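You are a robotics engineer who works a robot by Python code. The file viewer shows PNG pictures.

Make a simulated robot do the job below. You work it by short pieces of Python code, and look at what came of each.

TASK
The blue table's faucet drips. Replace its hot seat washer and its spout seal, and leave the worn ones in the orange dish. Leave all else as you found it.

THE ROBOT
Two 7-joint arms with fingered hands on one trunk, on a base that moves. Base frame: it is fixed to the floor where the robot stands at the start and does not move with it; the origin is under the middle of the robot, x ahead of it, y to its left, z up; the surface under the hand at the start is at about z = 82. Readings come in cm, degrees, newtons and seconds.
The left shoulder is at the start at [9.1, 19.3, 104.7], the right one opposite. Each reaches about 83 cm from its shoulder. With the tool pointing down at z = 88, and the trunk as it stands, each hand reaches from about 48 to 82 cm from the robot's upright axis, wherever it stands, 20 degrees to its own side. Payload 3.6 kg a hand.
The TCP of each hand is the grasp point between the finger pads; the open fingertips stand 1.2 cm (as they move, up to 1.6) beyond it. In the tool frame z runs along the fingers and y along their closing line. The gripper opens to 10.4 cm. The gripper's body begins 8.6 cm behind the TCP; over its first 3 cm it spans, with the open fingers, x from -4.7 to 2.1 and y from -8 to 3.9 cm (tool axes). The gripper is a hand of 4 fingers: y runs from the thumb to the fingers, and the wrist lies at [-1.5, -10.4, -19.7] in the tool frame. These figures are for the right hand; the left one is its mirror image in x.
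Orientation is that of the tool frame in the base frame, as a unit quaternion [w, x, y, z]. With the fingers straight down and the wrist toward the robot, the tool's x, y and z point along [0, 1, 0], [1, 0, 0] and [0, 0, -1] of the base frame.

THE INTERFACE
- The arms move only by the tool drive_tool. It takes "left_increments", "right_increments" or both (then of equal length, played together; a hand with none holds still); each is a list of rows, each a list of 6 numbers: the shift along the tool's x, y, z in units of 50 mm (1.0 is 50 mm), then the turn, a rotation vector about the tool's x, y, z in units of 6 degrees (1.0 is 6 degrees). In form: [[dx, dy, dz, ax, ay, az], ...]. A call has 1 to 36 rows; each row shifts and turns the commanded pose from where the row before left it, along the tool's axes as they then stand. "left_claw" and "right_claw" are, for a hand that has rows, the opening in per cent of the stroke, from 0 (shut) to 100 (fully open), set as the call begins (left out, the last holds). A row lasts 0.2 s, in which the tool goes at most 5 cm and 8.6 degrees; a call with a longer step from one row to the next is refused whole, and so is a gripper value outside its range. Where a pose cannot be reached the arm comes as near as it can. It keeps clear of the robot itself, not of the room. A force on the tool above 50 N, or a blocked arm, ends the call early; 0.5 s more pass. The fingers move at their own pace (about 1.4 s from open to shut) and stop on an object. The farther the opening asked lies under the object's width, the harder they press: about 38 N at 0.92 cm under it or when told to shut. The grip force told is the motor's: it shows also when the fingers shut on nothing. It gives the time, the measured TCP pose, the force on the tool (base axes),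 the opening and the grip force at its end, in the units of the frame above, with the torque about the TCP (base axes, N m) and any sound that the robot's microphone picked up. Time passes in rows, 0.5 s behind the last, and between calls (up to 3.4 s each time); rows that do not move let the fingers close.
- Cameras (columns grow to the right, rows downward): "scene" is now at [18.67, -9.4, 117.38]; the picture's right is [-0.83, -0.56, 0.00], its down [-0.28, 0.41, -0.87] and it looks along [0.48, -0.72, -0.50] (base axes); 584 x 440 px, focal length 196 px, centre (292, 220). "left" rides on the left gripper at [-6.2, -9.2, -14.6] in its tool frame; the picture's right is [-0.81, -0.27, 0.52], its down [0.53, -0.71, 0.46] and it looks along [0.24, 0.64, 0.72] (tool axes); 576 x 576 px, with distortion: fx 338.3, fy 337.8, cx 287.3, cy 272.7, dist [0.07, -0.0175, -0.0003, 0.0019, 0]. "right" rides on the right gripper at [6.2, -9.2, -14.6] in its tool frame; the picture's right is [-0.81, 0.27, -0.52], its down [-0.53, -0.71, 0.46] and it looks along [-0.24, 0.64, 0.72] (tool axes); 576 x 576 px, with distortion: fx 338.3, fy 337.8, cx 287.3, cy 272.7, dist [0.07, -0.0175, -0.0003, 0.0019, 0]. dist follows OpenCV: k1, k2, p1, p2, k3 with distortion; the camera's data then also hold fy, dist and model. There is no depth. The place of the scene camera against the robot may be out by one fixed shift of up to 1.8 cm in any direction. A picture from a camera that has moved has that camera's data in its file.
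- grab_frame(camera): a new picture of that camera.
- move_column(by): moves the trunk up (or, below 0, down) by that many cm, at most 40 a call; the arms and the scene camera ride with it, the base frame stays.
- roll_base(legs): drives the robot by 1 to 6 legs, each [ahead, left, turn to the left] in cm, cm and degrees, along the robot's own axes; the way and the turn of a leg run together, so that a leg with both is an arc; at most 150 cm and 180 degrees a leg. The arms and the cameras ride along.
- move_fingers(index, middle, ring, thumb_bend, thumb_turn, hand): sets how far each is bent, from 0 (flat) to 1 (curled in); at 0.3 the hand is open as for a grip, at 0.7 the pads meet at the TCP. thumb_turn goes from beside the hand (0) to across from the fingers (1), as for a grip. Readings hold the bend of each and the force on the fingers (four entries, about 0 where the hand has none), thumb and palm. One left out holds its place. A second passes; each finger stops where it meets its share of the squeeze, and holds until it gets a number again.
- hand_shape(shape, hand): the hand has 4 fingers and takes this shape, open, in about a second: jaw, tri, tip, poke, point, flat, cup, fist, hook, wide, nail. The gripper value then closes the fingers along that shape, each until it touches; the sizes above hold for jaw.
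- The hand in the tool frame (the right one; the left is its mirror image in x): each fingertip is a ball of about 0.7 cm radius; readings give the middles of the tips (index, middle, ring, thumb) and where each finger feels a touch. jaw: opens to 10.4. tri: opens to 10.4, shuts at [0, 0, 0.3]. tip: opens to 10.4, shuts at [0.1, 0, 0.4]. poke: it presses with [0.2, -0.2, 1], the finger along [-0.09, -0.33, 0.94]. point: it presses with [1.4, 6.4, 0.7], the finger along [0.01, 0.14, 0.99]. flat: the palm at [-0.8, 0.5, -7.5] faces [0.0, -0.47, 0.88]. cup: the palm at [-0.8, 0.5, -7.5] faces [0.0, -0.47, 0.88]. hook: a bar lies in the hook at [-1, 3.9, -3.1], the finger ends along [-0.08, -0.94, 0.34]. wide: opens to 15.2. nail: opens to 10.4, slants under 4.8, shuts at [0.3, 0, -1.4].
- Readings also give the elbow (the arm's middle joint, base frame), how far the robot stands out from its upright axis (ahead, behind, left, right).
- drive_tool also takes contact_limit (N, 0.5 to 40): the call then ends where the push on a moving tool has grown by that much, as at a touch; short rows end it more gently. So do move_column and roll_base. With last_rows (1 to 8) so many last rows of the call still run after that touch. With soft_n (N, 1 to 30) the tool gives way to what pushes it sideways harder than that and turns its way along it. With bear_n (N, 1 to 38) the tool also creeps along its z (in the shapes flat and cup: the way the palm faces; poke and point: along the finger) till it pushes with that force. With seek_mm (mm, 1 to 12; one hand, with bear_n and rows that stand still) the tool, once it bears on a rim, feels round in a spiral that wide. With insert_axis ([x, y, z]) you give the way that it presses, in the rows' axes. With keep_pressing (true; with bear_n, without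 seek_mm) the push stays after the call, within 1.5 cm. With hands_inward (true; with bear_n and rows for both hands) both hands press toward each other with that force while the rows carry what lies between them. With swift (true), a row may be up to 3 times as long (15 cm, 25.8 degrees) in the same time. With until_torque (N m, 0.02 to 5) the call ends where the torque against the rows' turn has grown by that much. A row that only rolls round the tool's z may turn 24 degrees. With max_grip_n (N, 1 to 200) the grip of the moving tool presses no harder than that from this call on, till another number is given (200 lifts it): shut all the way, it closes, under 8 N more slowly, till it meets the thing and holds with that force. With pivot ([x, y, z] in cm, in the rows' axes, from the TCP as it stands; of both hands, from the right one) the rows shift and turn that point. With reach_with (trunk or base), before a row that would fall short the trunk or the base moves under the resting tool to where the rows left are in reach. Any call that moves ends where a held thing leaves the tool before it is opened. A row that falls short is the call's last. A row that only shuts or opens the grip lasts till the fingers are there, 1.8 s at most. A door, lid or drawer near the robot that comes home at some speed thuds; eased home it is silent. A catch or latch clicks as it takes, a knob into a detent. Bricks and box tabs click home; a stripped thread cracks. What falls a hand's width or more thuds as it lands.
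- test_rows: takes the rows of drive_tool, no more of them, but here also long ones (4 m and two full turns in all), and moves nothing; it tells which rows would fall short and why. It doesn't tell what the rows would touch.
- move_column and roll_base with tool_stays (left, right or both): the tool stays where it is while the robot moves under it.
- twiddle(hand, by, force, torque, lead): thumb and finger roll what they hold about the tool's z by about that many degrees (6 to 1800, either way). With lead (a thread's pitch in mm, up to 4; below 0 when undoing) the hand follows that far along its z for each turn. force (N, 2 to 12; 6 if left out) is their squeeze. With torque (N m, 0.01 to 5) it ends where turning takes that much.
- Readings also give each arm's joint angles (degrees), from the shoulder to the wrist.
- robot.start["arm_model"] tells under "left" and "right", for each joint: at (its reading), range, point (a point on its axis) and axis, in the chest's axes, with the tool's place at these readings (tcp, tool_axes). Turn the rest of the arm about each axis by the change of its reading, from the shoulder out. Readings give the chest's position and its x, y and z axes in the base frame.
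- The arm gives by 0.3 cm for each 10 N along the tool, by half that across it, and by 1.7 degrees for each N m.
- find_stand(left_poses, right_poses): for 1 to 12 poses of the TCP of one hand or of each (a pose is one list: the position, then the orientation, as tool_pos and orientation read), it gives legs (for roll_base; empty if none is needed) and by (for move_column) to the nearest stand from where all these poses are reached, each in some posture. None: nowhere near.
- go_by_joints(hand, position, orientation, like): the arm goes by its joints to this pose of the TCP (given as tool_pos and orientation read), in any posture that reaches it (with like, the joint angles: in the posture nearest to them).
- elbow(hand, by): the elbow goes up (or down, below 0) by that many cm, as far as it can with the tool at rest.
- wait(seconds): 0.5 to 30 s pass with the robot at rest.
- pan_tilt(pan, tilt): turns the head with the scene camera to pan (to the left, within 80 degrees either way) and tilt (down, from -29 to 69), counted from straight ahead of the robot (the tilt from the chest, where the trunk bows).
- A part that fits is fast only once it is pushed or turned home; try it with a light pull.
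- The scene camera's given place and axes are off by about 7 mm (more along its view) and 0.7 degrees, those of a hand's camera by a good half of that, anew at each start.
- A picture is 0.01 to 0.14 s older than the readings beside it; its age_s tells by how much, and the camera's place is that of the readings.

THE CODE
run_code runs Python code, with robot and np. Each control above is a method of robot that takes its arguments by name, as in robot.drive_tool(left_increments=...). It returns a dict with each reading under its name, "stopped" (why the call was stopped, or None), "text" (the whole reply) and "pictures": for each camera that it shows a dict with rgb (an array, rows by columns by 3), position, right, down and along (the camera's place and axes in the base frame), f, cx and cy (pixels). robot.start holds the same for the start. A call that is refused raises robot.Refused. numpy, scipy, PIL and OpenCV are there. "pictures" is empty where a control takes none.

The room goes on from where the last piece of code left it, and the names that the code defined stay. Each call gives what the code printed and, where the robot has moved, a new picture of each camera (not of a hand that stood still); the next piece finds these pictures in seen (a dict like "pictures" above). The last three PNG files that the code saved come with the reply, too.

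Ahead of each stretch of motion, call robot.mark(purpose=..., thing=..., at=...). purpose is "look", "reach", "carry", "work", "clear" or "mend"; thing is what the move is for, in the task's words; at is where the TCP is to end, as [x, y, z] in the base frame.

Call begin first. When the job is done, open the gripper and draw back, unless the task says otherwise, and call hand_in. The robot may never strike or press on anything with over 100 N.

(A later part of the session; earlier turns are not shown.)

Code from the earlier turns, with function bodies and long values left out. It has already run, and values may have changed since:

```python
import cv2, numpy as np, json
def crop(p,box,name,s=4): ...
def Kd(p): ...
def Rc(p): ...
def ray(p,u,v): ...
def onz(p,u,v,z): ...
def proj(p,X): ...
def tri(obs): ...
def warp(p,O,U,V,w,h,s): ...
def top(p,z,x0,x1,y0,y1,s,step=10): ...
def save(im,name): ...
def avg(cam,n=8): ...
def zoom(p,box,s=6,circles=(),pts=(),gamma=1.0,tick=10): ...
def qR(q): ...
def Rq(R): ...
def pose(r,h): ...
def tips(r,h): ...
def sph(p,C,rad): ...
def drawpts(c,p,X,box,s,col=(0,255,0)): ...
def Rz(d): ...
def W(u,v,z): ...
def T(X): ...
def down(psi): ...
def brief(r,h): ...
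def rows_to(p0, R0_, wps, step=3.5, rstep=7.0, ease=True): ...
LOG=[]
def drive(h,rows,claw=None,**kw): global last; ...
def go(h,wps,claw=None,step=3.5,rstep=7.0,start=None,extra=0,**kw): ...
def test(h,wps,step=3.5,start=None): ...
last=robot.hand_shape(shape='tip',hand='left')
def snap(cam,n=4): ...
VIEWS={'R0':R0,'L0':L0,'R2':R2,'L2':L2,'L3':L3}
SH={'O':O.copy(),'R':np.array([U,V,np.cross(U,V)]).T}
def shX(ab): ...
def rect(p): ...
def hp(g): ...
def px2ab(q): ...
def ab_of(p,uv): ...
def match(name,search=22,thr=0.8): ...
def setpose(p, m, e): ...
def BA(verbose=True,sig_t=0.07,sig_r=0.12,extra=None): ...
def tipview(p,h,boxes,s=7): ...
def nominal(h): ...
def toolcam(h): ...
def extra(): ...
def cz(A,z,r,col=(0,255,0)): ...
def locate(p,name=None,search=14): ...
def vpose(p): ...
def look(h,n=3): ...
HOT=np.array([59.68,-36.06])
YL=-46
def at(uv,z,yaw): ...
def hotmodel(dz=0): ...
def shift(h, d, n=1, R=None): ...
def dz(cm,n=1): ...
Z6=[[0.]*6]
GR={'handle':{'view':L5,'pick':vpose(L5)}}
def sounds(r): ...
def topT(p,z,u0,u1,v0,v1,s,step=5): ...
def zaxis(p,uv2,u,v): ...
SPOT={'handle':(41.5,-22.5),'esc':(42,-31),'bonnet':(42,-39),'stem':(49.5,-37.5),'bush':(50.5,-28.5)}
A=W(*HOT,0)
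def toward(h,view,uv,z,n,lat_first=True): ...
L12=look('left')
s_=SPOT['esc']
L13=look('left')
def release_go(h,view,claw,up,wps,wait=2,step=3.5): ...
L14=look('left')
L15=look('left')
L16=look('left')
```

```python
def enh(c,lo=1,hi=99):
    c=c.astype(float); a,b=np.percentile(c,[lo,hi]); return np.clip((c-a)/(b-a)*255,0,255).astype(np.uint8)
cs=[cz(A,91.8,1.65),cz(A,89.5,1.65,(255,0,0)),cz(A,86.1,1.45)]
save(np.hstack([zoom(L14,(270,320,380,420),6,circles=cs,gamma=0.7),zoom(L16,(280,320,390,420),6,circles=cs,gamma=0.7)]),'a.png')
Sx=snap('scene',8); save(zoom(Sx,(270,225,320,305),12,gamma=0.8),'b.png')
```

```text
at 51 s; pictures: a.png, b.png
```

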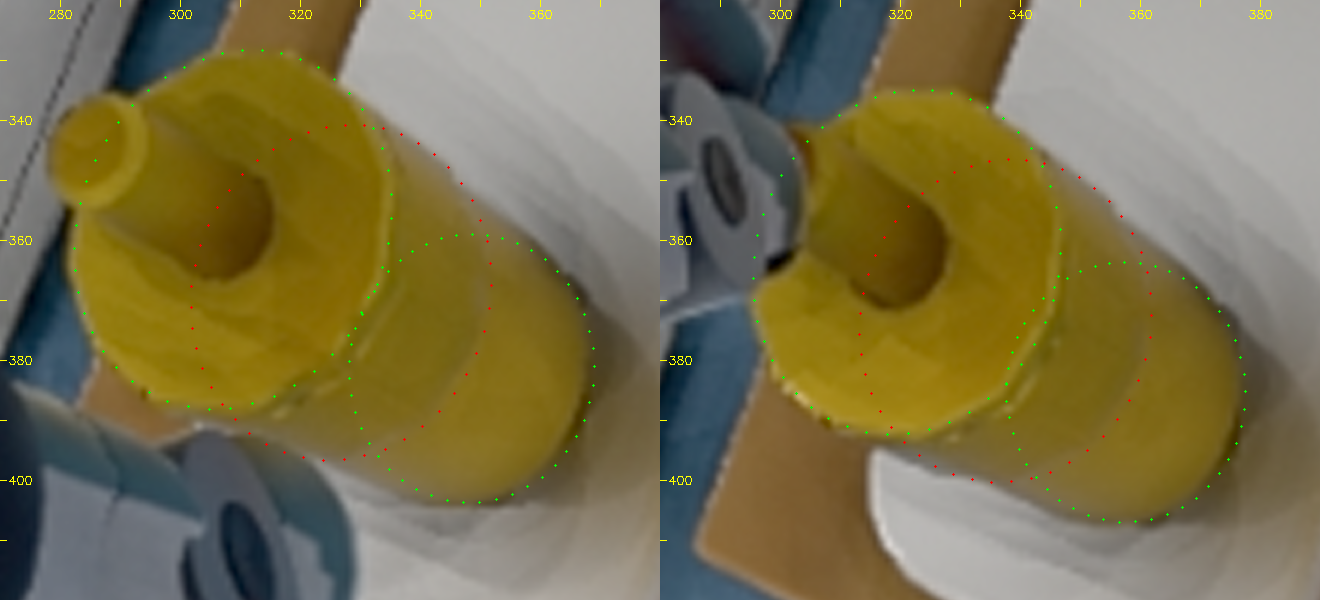

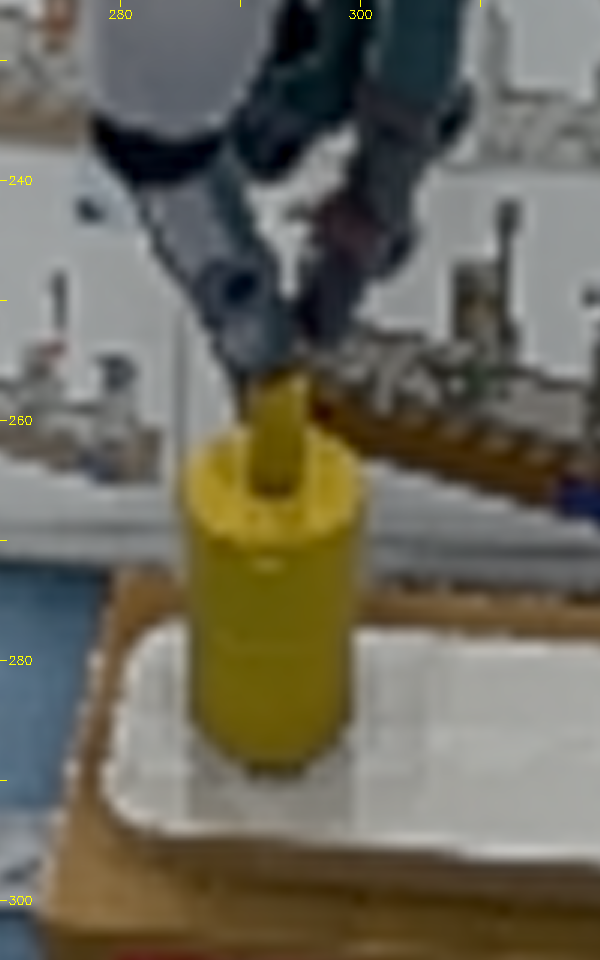

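```python
robot.mark(purpose="mend",thing="hot side's brass sleeve",at=list(W(*HOT,89.3)))
last=robot.hand_shape(shape='tri',hand='left'); print(last['left_fingertips'])
drive('left',toward('left',L16,HOT,89.3,5),claw=55,contact_limit=4); print(last['left_fingertips'])
drive('left',Z6*4,claw=0,max_grip_n=38); print(last['left_fingertips'])
L17=look('left'); GR['bonnet']={'view':L17}
save(zoom(L17,(210,260,400,440),6,gamma=0.8),'a.png')
```

```text
[[-0.82, 5.16, 0.48], [1.02, 5.07, 0.39], [2.53, -0.71, -5.45], [-0.01, -5.57, 0.31]]
left t 54.7 T [ 59.81 -36.2   89.12] yaw -45.9 tilt [ 0.2 -0.2] F(tool) [-0.5  0.6  1.1] tq [ 0.01 -0.03  0.02] gap 5.6 grip 0.0 ff [0.0, 0.1, 0.0, 0.0, 0.0, 0.1] stopped None
[[-0.9, 3.59, 0.41], [0.85, 3.6, 0.36], [2.51, -0.63, -5.55], [-0.02, -3.71, 0.26]]
left t 57.2 T [ 59.78 -36.15  89.17] yaw -46.0 tilt [ 0.2 -0.4] F(tool) [-1.3 -2.2 -0.1] tq [0.01 0.01 0.03] gap 1.87 grip 28.8 ff [13.2, 10.4, 0.1, 0.0, 25.6, 0.0] stopped None
[[-0.8, 1.64, 0.39], [0.96, 1.43, 0.3], [2.52, -0.61, -6.34], [-0.03, -2.15, 0.21]]
Lv18 n 42 med 0.10 e [ 0.04  0.2   0.11 -0.01  0.03 -0.1 ] vis T [ 59.74 -36.09  89.1 ] yaw -46.0 tilt [ 0.2 -0.3]
at 57 s; pictures: scene, left, a.png
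```

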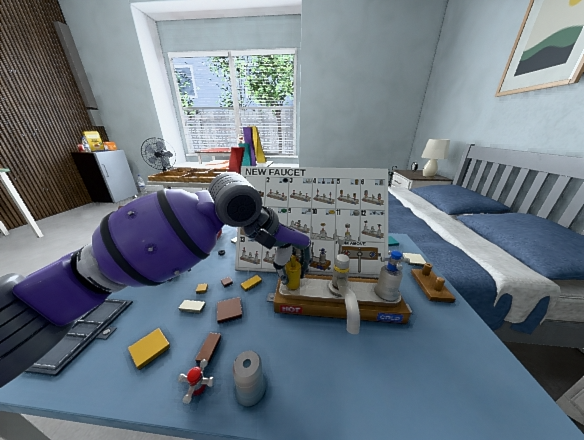

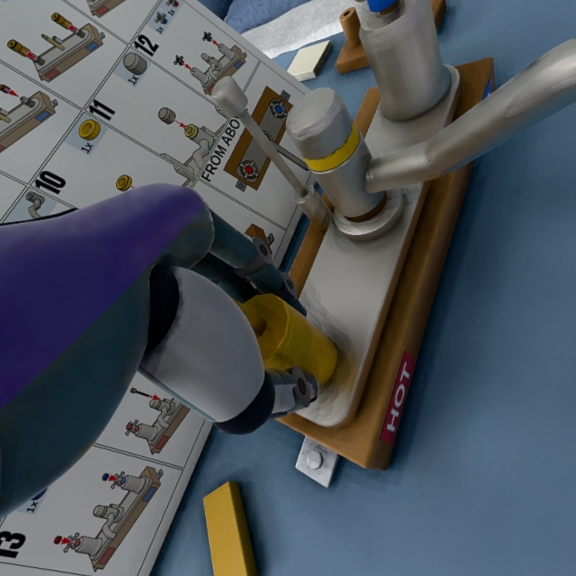

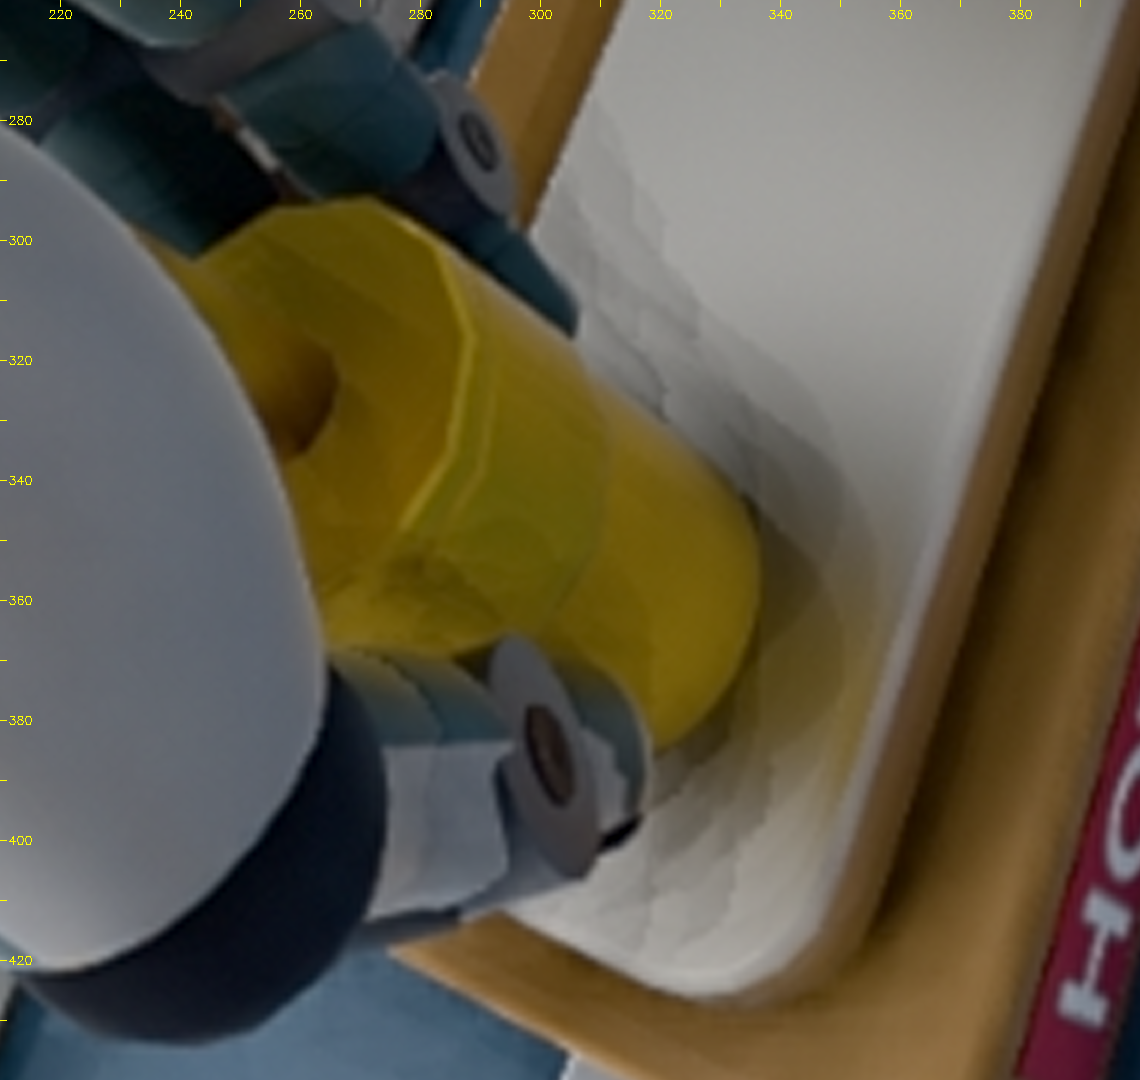

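```python
robot.mark(purpose="work",thing="hot side's brass sleeve",at=list(W(*HOT,89.8)))
drive('left',dz(0.7,4),contact_limit=28); sounds(last); print(last['left_fingertips'])
L18=look('left')
cs=[cz(A,91.8,1.65),cz(A,89.6,1.65,(255,0,0)),cz(A,86.1,1.45)]
save(np.hstack([zoom(L17,(240,280,360,400),6,circles=cs,gamma=0.7),zoom(L18,(240,280,360,400),6,circles=cs,gamma=0.7)]),'a.png')
```

```text
left t 58.3 T [ 59.77 -36.22  89.24] yaw -46.1 tilt [ 0.1 -0.4] F(tool) [-0.3  1.2 12.6] tq [-0.07 -0.08  0.07] gap 1.86 grip 37.8 ff [19.6, 14.0, 0.0, 0.0, 32.6, 0.0] stopped None
[[-0.25, 1.7, 0.37], [1.1, 1.45, 0.34], [2.54, -0.47, -6.6], [0.13, -2.21, 0.33]]
Lv19 n 44 med 0.10 e [ 0.03  0.1  -0.05 -0.07  0.03 -0.04] vis T [ 59.67 -36.2   89.21] yaw -46.1 tilt [ 0.  -0.3]
at 58 s; pictures: scene, a.png
```

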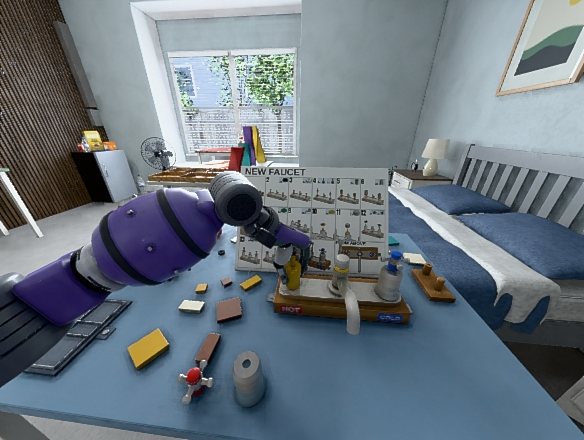

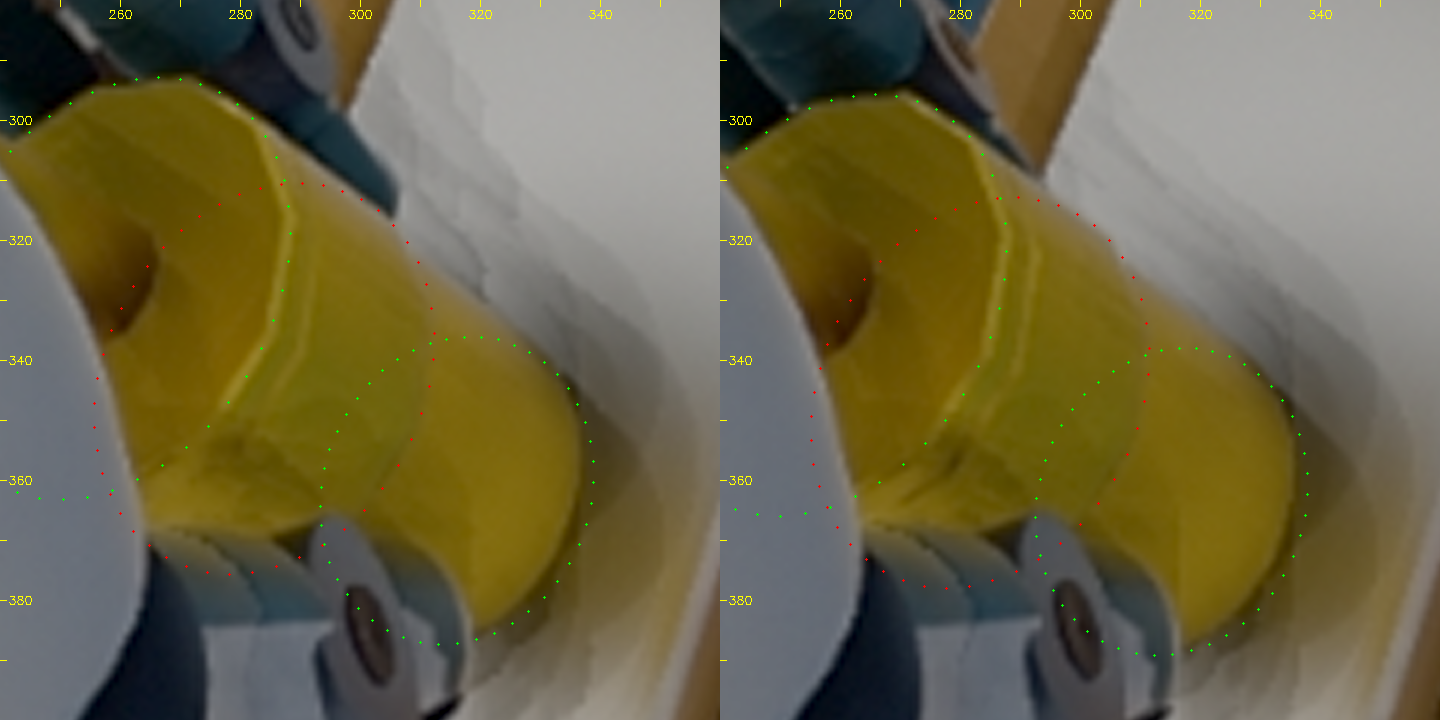

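```python
drive('left',dz(0.8,5),contact_limit=16); sounds(last); print(last['left_fingertips'])
L19=look('left')
save(np.hstack([zoom(L18,(240,280,360,400),6,circles=cs,gamma=0.7),zoom(L19,(240,280,360,400),6,circles=cs,gamma=0.7)]),'a.png')
```

```text
left t 59.6 T [ 59.8  -36.11  89.61] yaw -45.9 tilt [ 0.2 -0.6] F(tool) [ 0.4 -0.6 26. ] tq [-0.21  0.02  0.02] gap 1.76 grip 37.9 ff [17.9, 13.1, 0.0, 0.1, 33.3, 0.0] stopped None
[[-0.52, 1.64, 0.4], [1.08, 1.31, 0.26], [2.54, -0.47, -6.6], [0.07, -2.26, 0.29]]
Lv20 n 45 med 0.08 e [ 0.01  0.11  0.03  0.03 -0.    0.01] vis T [ 59.8  -36.03  89.55] yaw -46.0 tilt [ 0.1 -0.4]
at 60 s; pictures: scene, left, a.png
```

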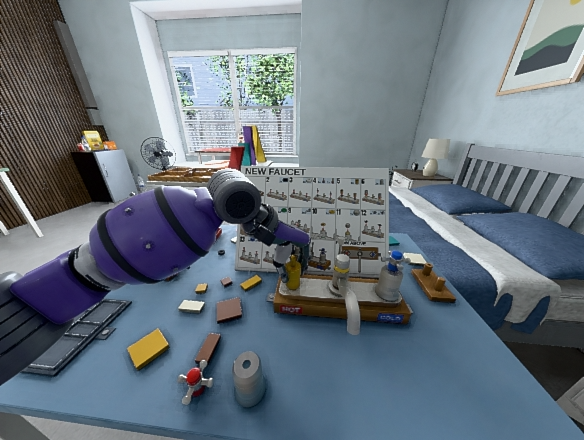

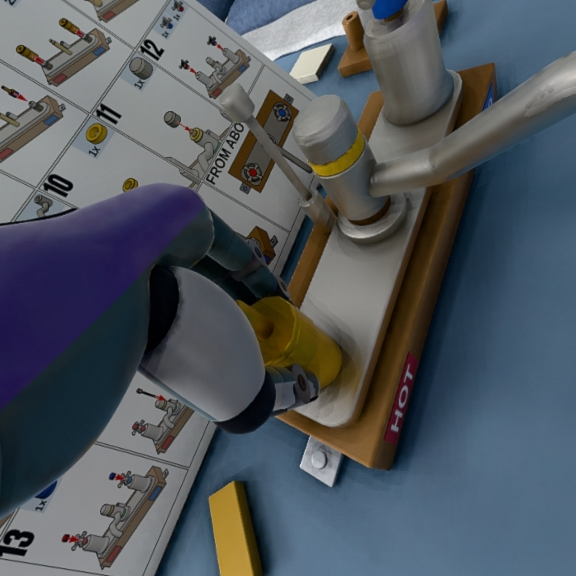

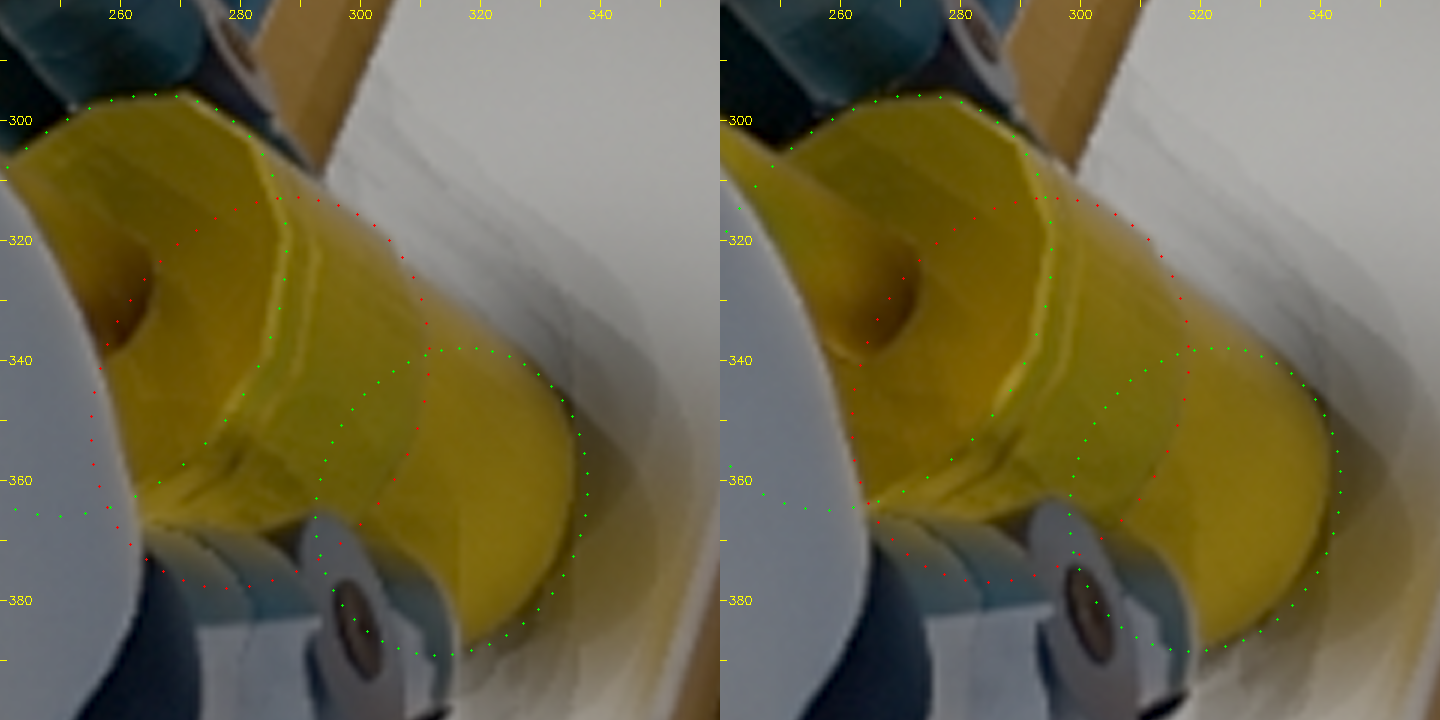

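```python
def spin(deg,n,up=0):  # deg anticlockwise seen from above (tool z down)
    return [[0,0,float(-up/5/n),0,0,float(-deg/6/n)]]*n
robot.mark(purpose="work",thing="hot side's brass sleeve nut",at=list(W(*HOT,89.3)))
drive('left',dz(-1.1,2))
drive('left',spin(45,6),until_torque=0.6); sounds(last); print(last['left_fingertips'],last['left_joint angles'])
L20=look('left')
save(np.hstack([zoom(L19,(240,280,360,400),6,circles=cs,gamma=0.7),zoom(L20,(240,280,360,400),6,circles=cs,gamma=0.7)]),'a.png')
```

```text
left t 60.2 T [ 59.76 -36.03  89.61] yaw -46.0 tilt [ 0.4 -0.6] F(tool) [ 1.2 -1.4 10.6] tq [-0.09 -0.01  0.02] gap 1.76 grip 38.1 ff [17.7, 14.9, 0.1, 0.1, 35.1, 0.0] stopped None
left t 61.9 T [ 59.88 -35.31  89.4 ] yaw -0.4 tilt [ 0.5 -0.4] F(tool) [18.7 -3.3  7.8] tq [-0.24 -0.06  0.  ] gap 1.66 grip 38.1 ff [16.1, 9.7, 0.0, 0.1, 26.9, 0.0] stopped None
[[-0.22, 1.53, 0.39], [1.11, 0.53, 0.05], [2.54, -0.47, -6.6], [0.8, -1.64, -0.01]] [114.4, 25.7, -67.6, 101.1, 47.7, -93.9, 64.3]
Lv21 n 40 med 0.19 e [ 0.08 -0.13 -0.01  0.21  0.07 -0.05] vis T [ 59.94 -35.51  89.3 ] yaw -0.5 tilt [ 0.7 -0.5]
at 62 s; pictures: scene, left, a.png
```

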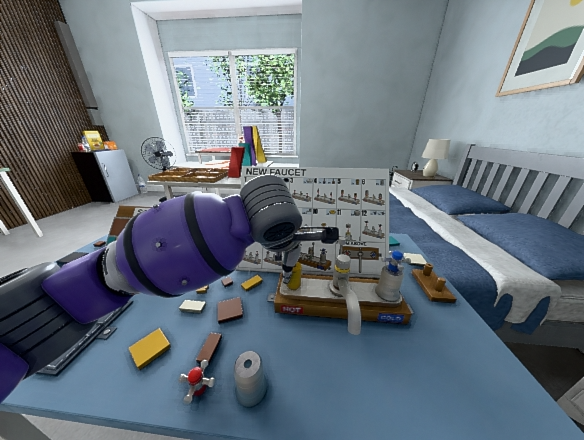

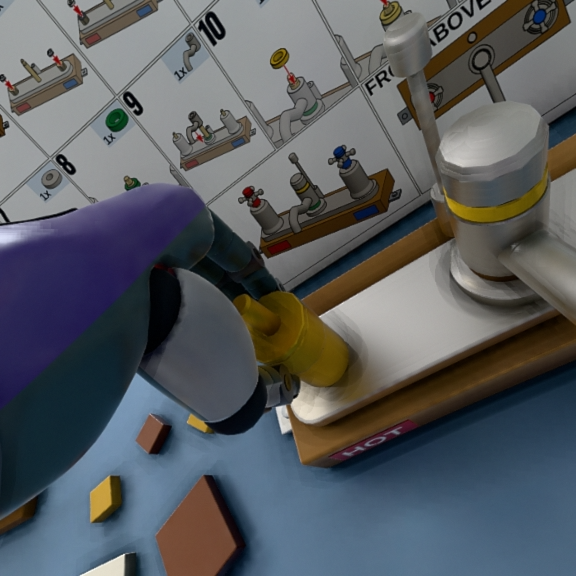

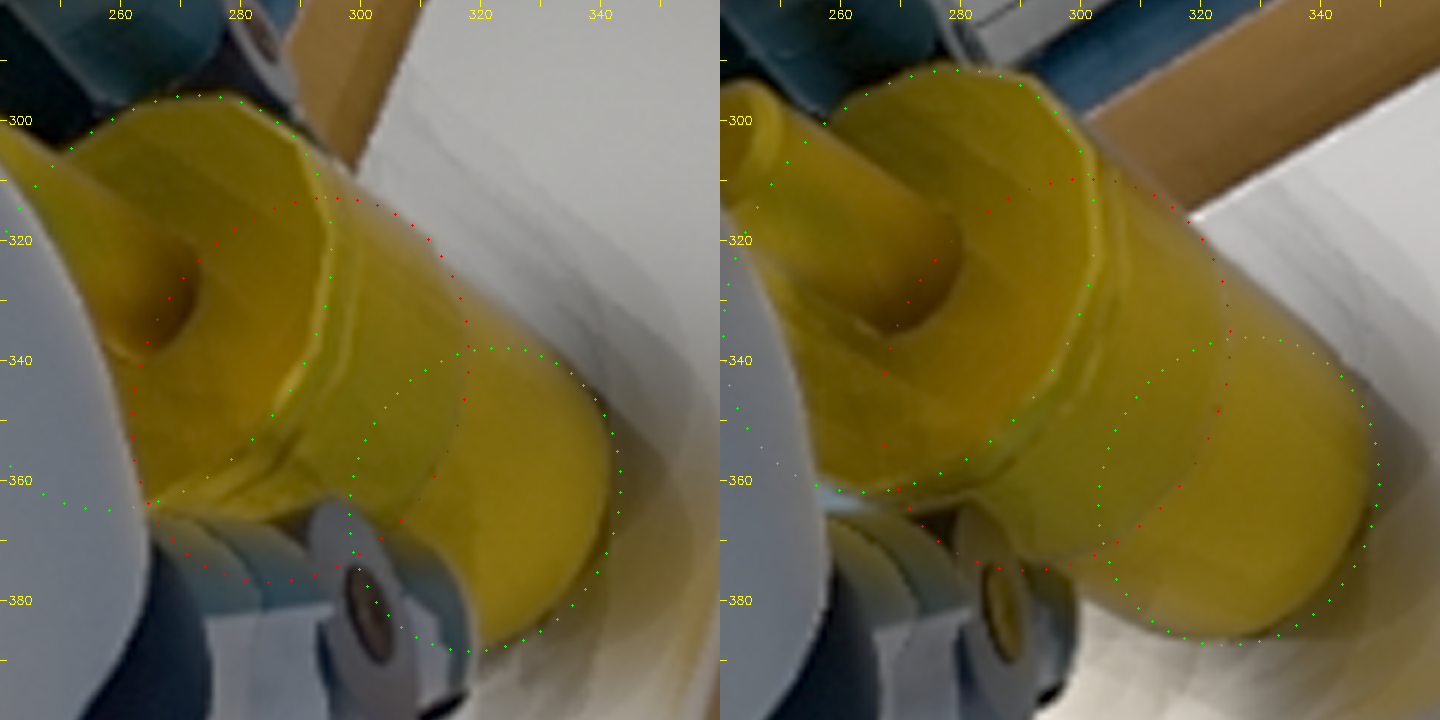

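```python
def topc(p,c,z,rad,s):
    return warp(p,W(c[0]+rad,c[1]+rad,z),W(0,-1,0),W(-1,0,0),2*rad,2*rad,s).copy()
def polyang(p,c,z,r0=1.35,r1=1.85,N=12):
    a=np.radians(np.arange(0,360,2.)); rr=np.arange(r0,r1,0.01)
    X=np.array([[W(c[0]+r_*np.cos(t),c[1]+r_*np.sin(t),z) for t in a] for r_ in rr])
    uv=proj(p,X).astype(np.float32); g=cv2.remap(np.ascontiguousarray(p['rgb']),uv[...,0],uv[...,1],cv2.INTER_CUBIC)
    return cv2.resize(enh(g[...,:2].mean(2),3,97),(1260,150),interpolation=cv2.INTER_CUBIC)
ims=[polyang(p,HOT,91.8) for p in (L14,L16,L17,L18,L19,L20)]
im=np.vstack(ims); im=np.stack([im]*3,2)
for d in range(0,360,30): cv2.line(im,(int(d*3.5),0),(int(d*3.5),im.shape[0]),(255,0,0),1); cv2.putText(im,str(d),(int(d*3.5)+2,12),0,0.45,(0,255,0),1)
save(im,'a.png')
save(np.hstack([topc(p,HOT,91.8,2.2,100) for p in (L14,L19,L20)]),'b.png')
g=warp(snap('left',6)|{k:L20[k] for k in('position','right','down','along')},shX([6,3]),SH['R'][:,0],SH['R'][:,1],26,28,48); save(enh(g),'c.png')
```

```text
at 62 s; pictures: a.png, b.png, c.png
```

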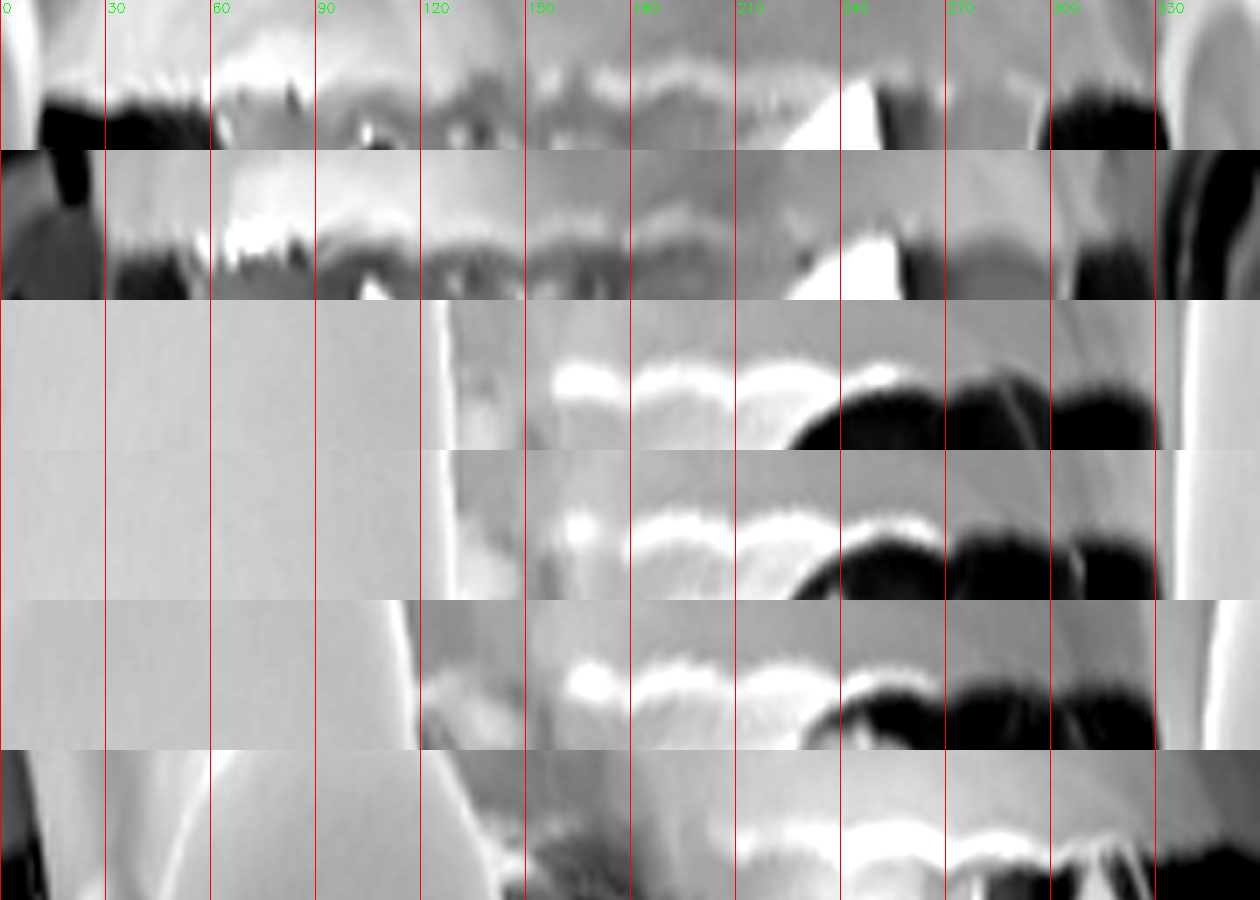

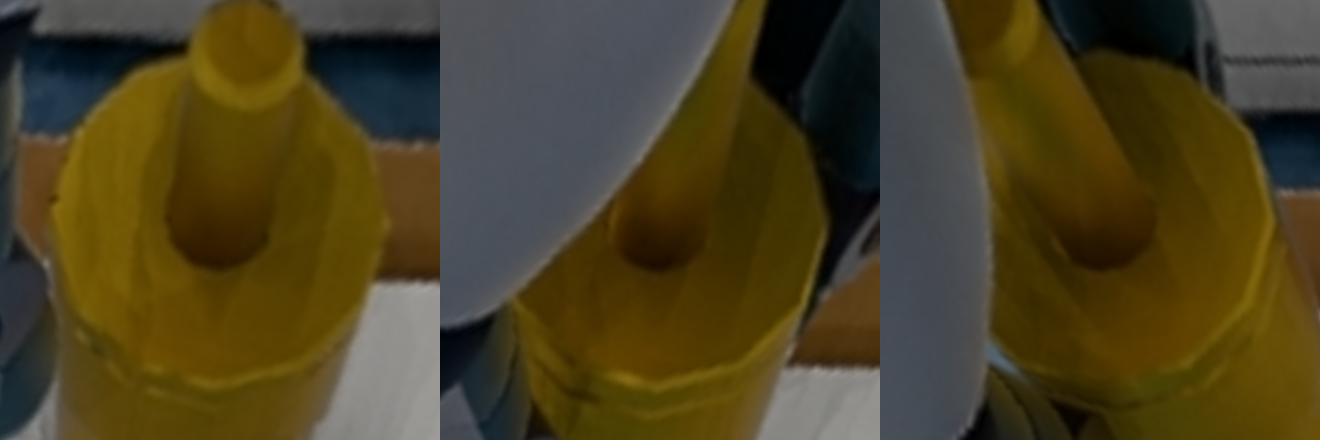

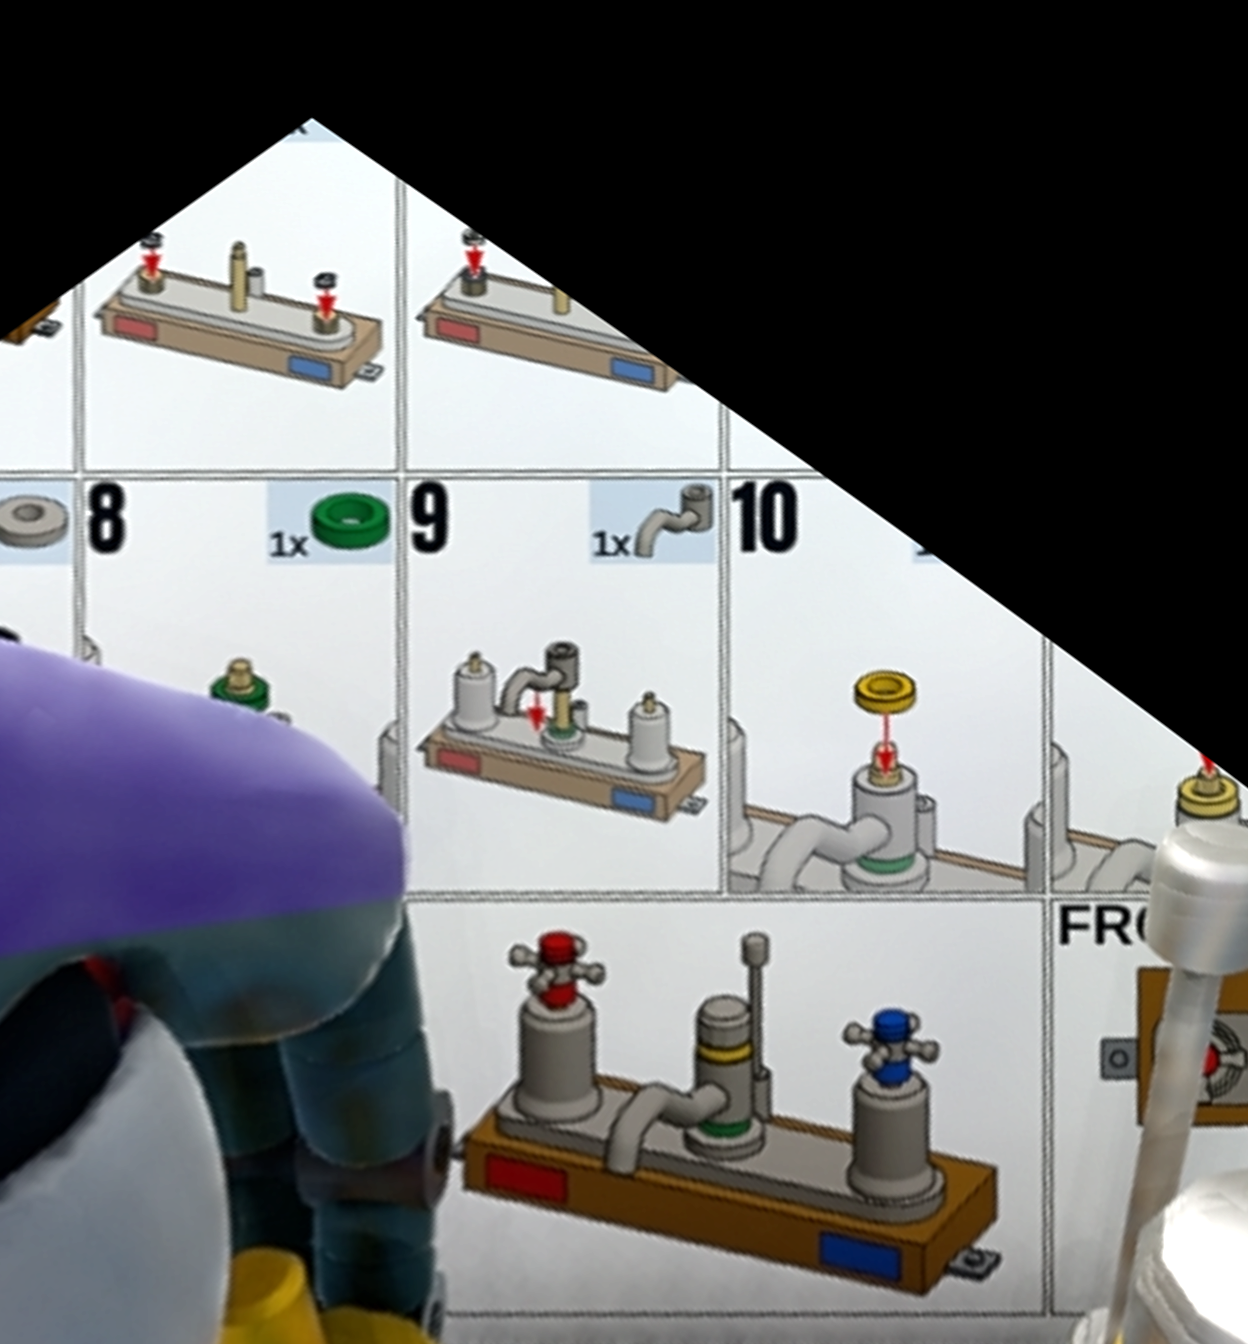

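```python
L20b=snap('left',16)|{k:L20[k] for k in('position','right','down','along')}
def tex(p,z=91.8,c=HOT):
    g=topc(p,c,z,2.0,110).astype(np.float32); g=np.log(g[...,:2].mean(2)+5)
    d=cv2.GaussianBlur(g,(0,0),2)-cv2.GaussianBlur(g,(0,0),14)
    return np.clip(128+d*2500,0,255).astype(np.uint8)
save(np.vstack([np.hstack([tex(p) for p in (L14,L16,L15)]),np.hstack([tex(p) for p in (L17,L19,L20b)])]),'a.png')
save(zoom(L20b,(400,0,576,330),4,gamma=0.8),'b.png')
```

```text
at 62 s; pictures: a.png, b.png
```

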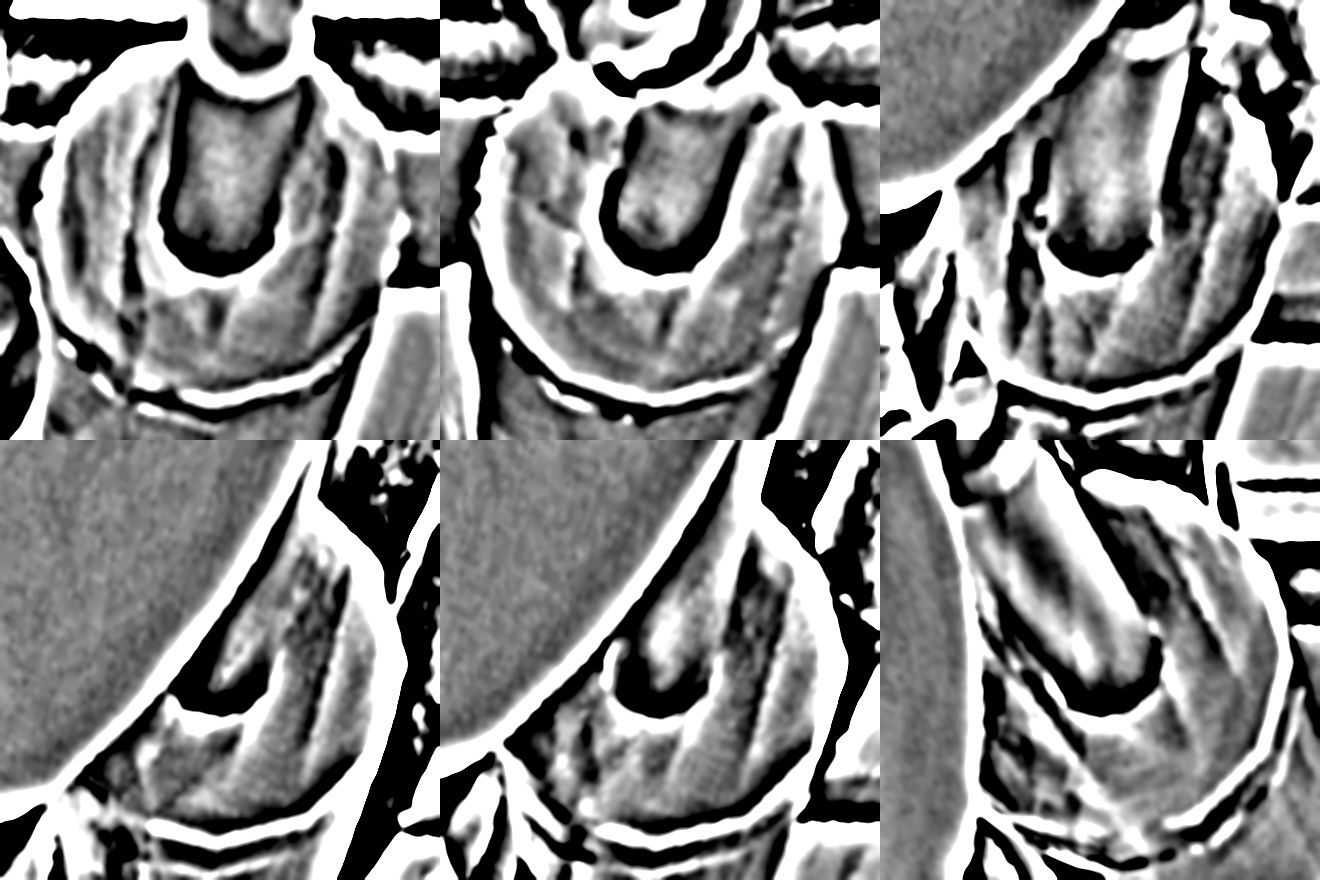

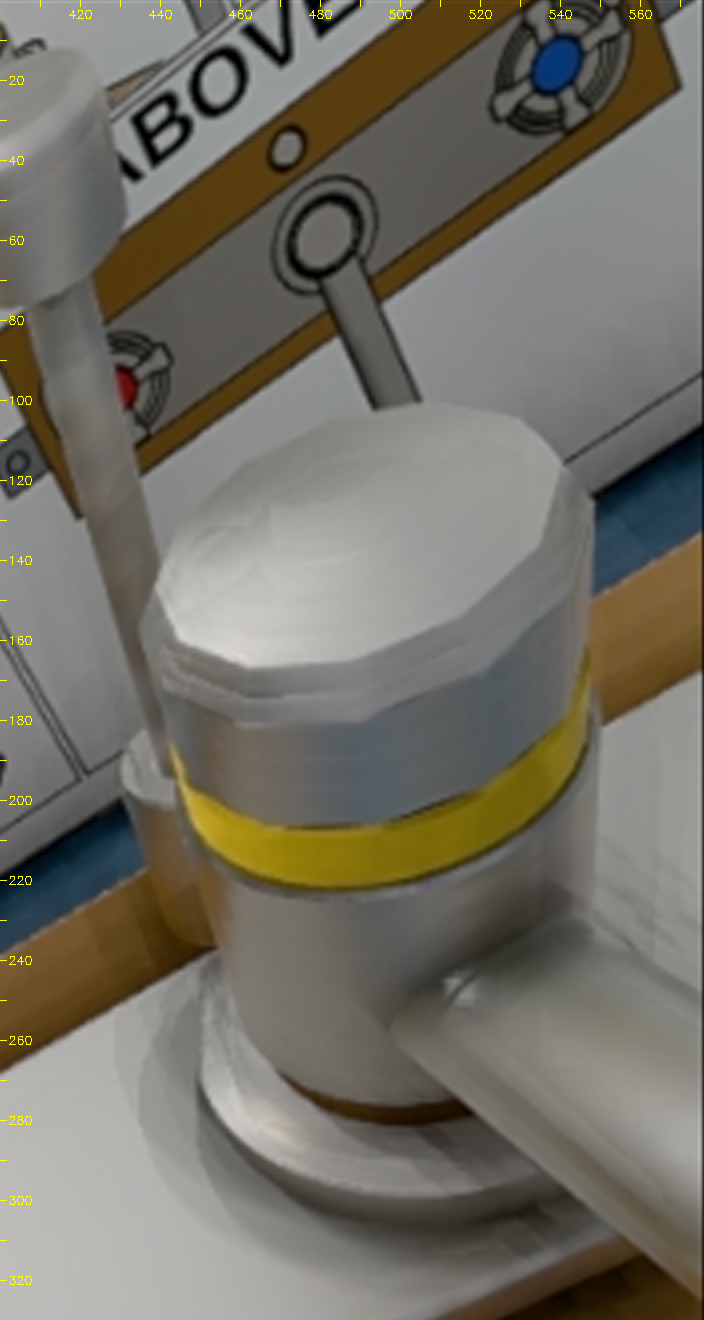

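```python
VIEWS['Lv21']['loose']=3
robot.mark(purpose="mend",thing="hot side's brass sleeve nut",at=list(W(*HOT,91.0)))
last=robot.hand_shape(shape='tip',hand='left'); brief(last,'left')
L21=look('left')
drive('left',toward('left',L21,HOT,91.0,3),claw=42,contact_limit=5)
L22=look('left')
robot.mark(purpose="work",thing="hot side's brass sleeve nut",at=list(W(*HOT,91.0)))
last=robot.twiddle(hand='left',by=-45,force=10,lead=-2); brief(last,'left'); print(last['text'][:300]); print([ (k,v) for k,v in last.items() if k not in LOG[-1] and k!='pictures'])
L23=look('left')
def polyplot(ps,c=HOT,z=91.8,name='a.png',**kw):
    im=np.vstack([polyang(p,c,z,**kw) for p in ps]); im=np.stack([im]*3,2)
    for d in range(0,360,30): cv2.line(im,(int(d*3.5),0),(int(d*3.5),im.shape[0]),(255,0,0),1); cv2.putText(im,str(d),(int(d*3.5)+2,12),0,0.45,(0,255,0),1)
    save(im,name)
polyplot([L21,L22,L23])
```

```text
left t 62.8 T [ 60.03 -35.08  88.46] yaw -0.0 tilt [-0.2 -0.7] F(tool) [20.6  3.1 26.4] tq [-0.13 -0.51  0.07] gap 9.06 grip 0.1 ff [0.0, 49.5, 0.1, 0.0, 0.0, 0.0] stopped None
Lv22 n 39 med 0.20 e [ 0.11 -0.06  0.02  0.08 -0.03  0.04] vis T [ 59.99 -35.23  88.33] yaw -0.1 tilt [-0.2 -0.7]
left t 65.3 T [ 59.54 -36.38  90.33] yaw -0.8 tilt [ 0.6 -0.8] F(tool) [ 5.   0.3 -1.4] tq [ 0.02 -0.16 -0.01] gap 5.2 grip 2.4 ff [0.0, 4.4, 0.0, 0.0, 0.1, 0.1] stopped stopped in row 1 (left hand): the force on the tool changed by as much as was asked; the commanded pose now lies on the row's line, as far along as the tool got
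Lv23 n 45 med 0.18 e [ 0.29 -0.06  0.01  0.04  0.06 -0.01] vis T [ 59.68 -36.54  90.33] yaw -0.8 tilt [ 0.6 -0.8]
left t 71.7 T [ 60.04 -35.89  90.33] yaw 43.6 tilt [ 0.8 -1.3] F(tool) [ 1.7  1.8 -1.7] tq [ 0.06 -0.07 -0.04] gap 3.84 grip 0.1 ff [0.0, 2.9, 0.0, 0.0, 0.0, 0.1] stopped None
clock: 71.7
left_tool_pos: [53.45, -45.12, 90.33]
left_orientation: [0.01, 0.467, 0.884, -0.009]
left_contact_force: [0.5, 2.5, 1.6]
left_mean force: [0.37, 2.69, 0.94]
left_ft_torque: [-0.09, 0.01, 0.04]
left_finger_gap: 3.84
left_grip_force: 0.1
left_shape: tip
left_bend: [0.59, 1.0, 1.0, 0.53, 1.
[('left_mean force', [0.37, 2.69, 0.94]), ('right_mean force', [0.19, -0.01, -0.05]), ('fingers rolled', -45.0), ('strokes', 1)]
Lv24 n 40 med 0.18 e [ 0.26 -0.22 -0.   -0.06 -0.07  0.03] vis T [ 60.19 -36.16  90.31] yaw 43.7 tilt [ 0.7 -1.3]
at 72 s; pictures: scene, left, a.png
```

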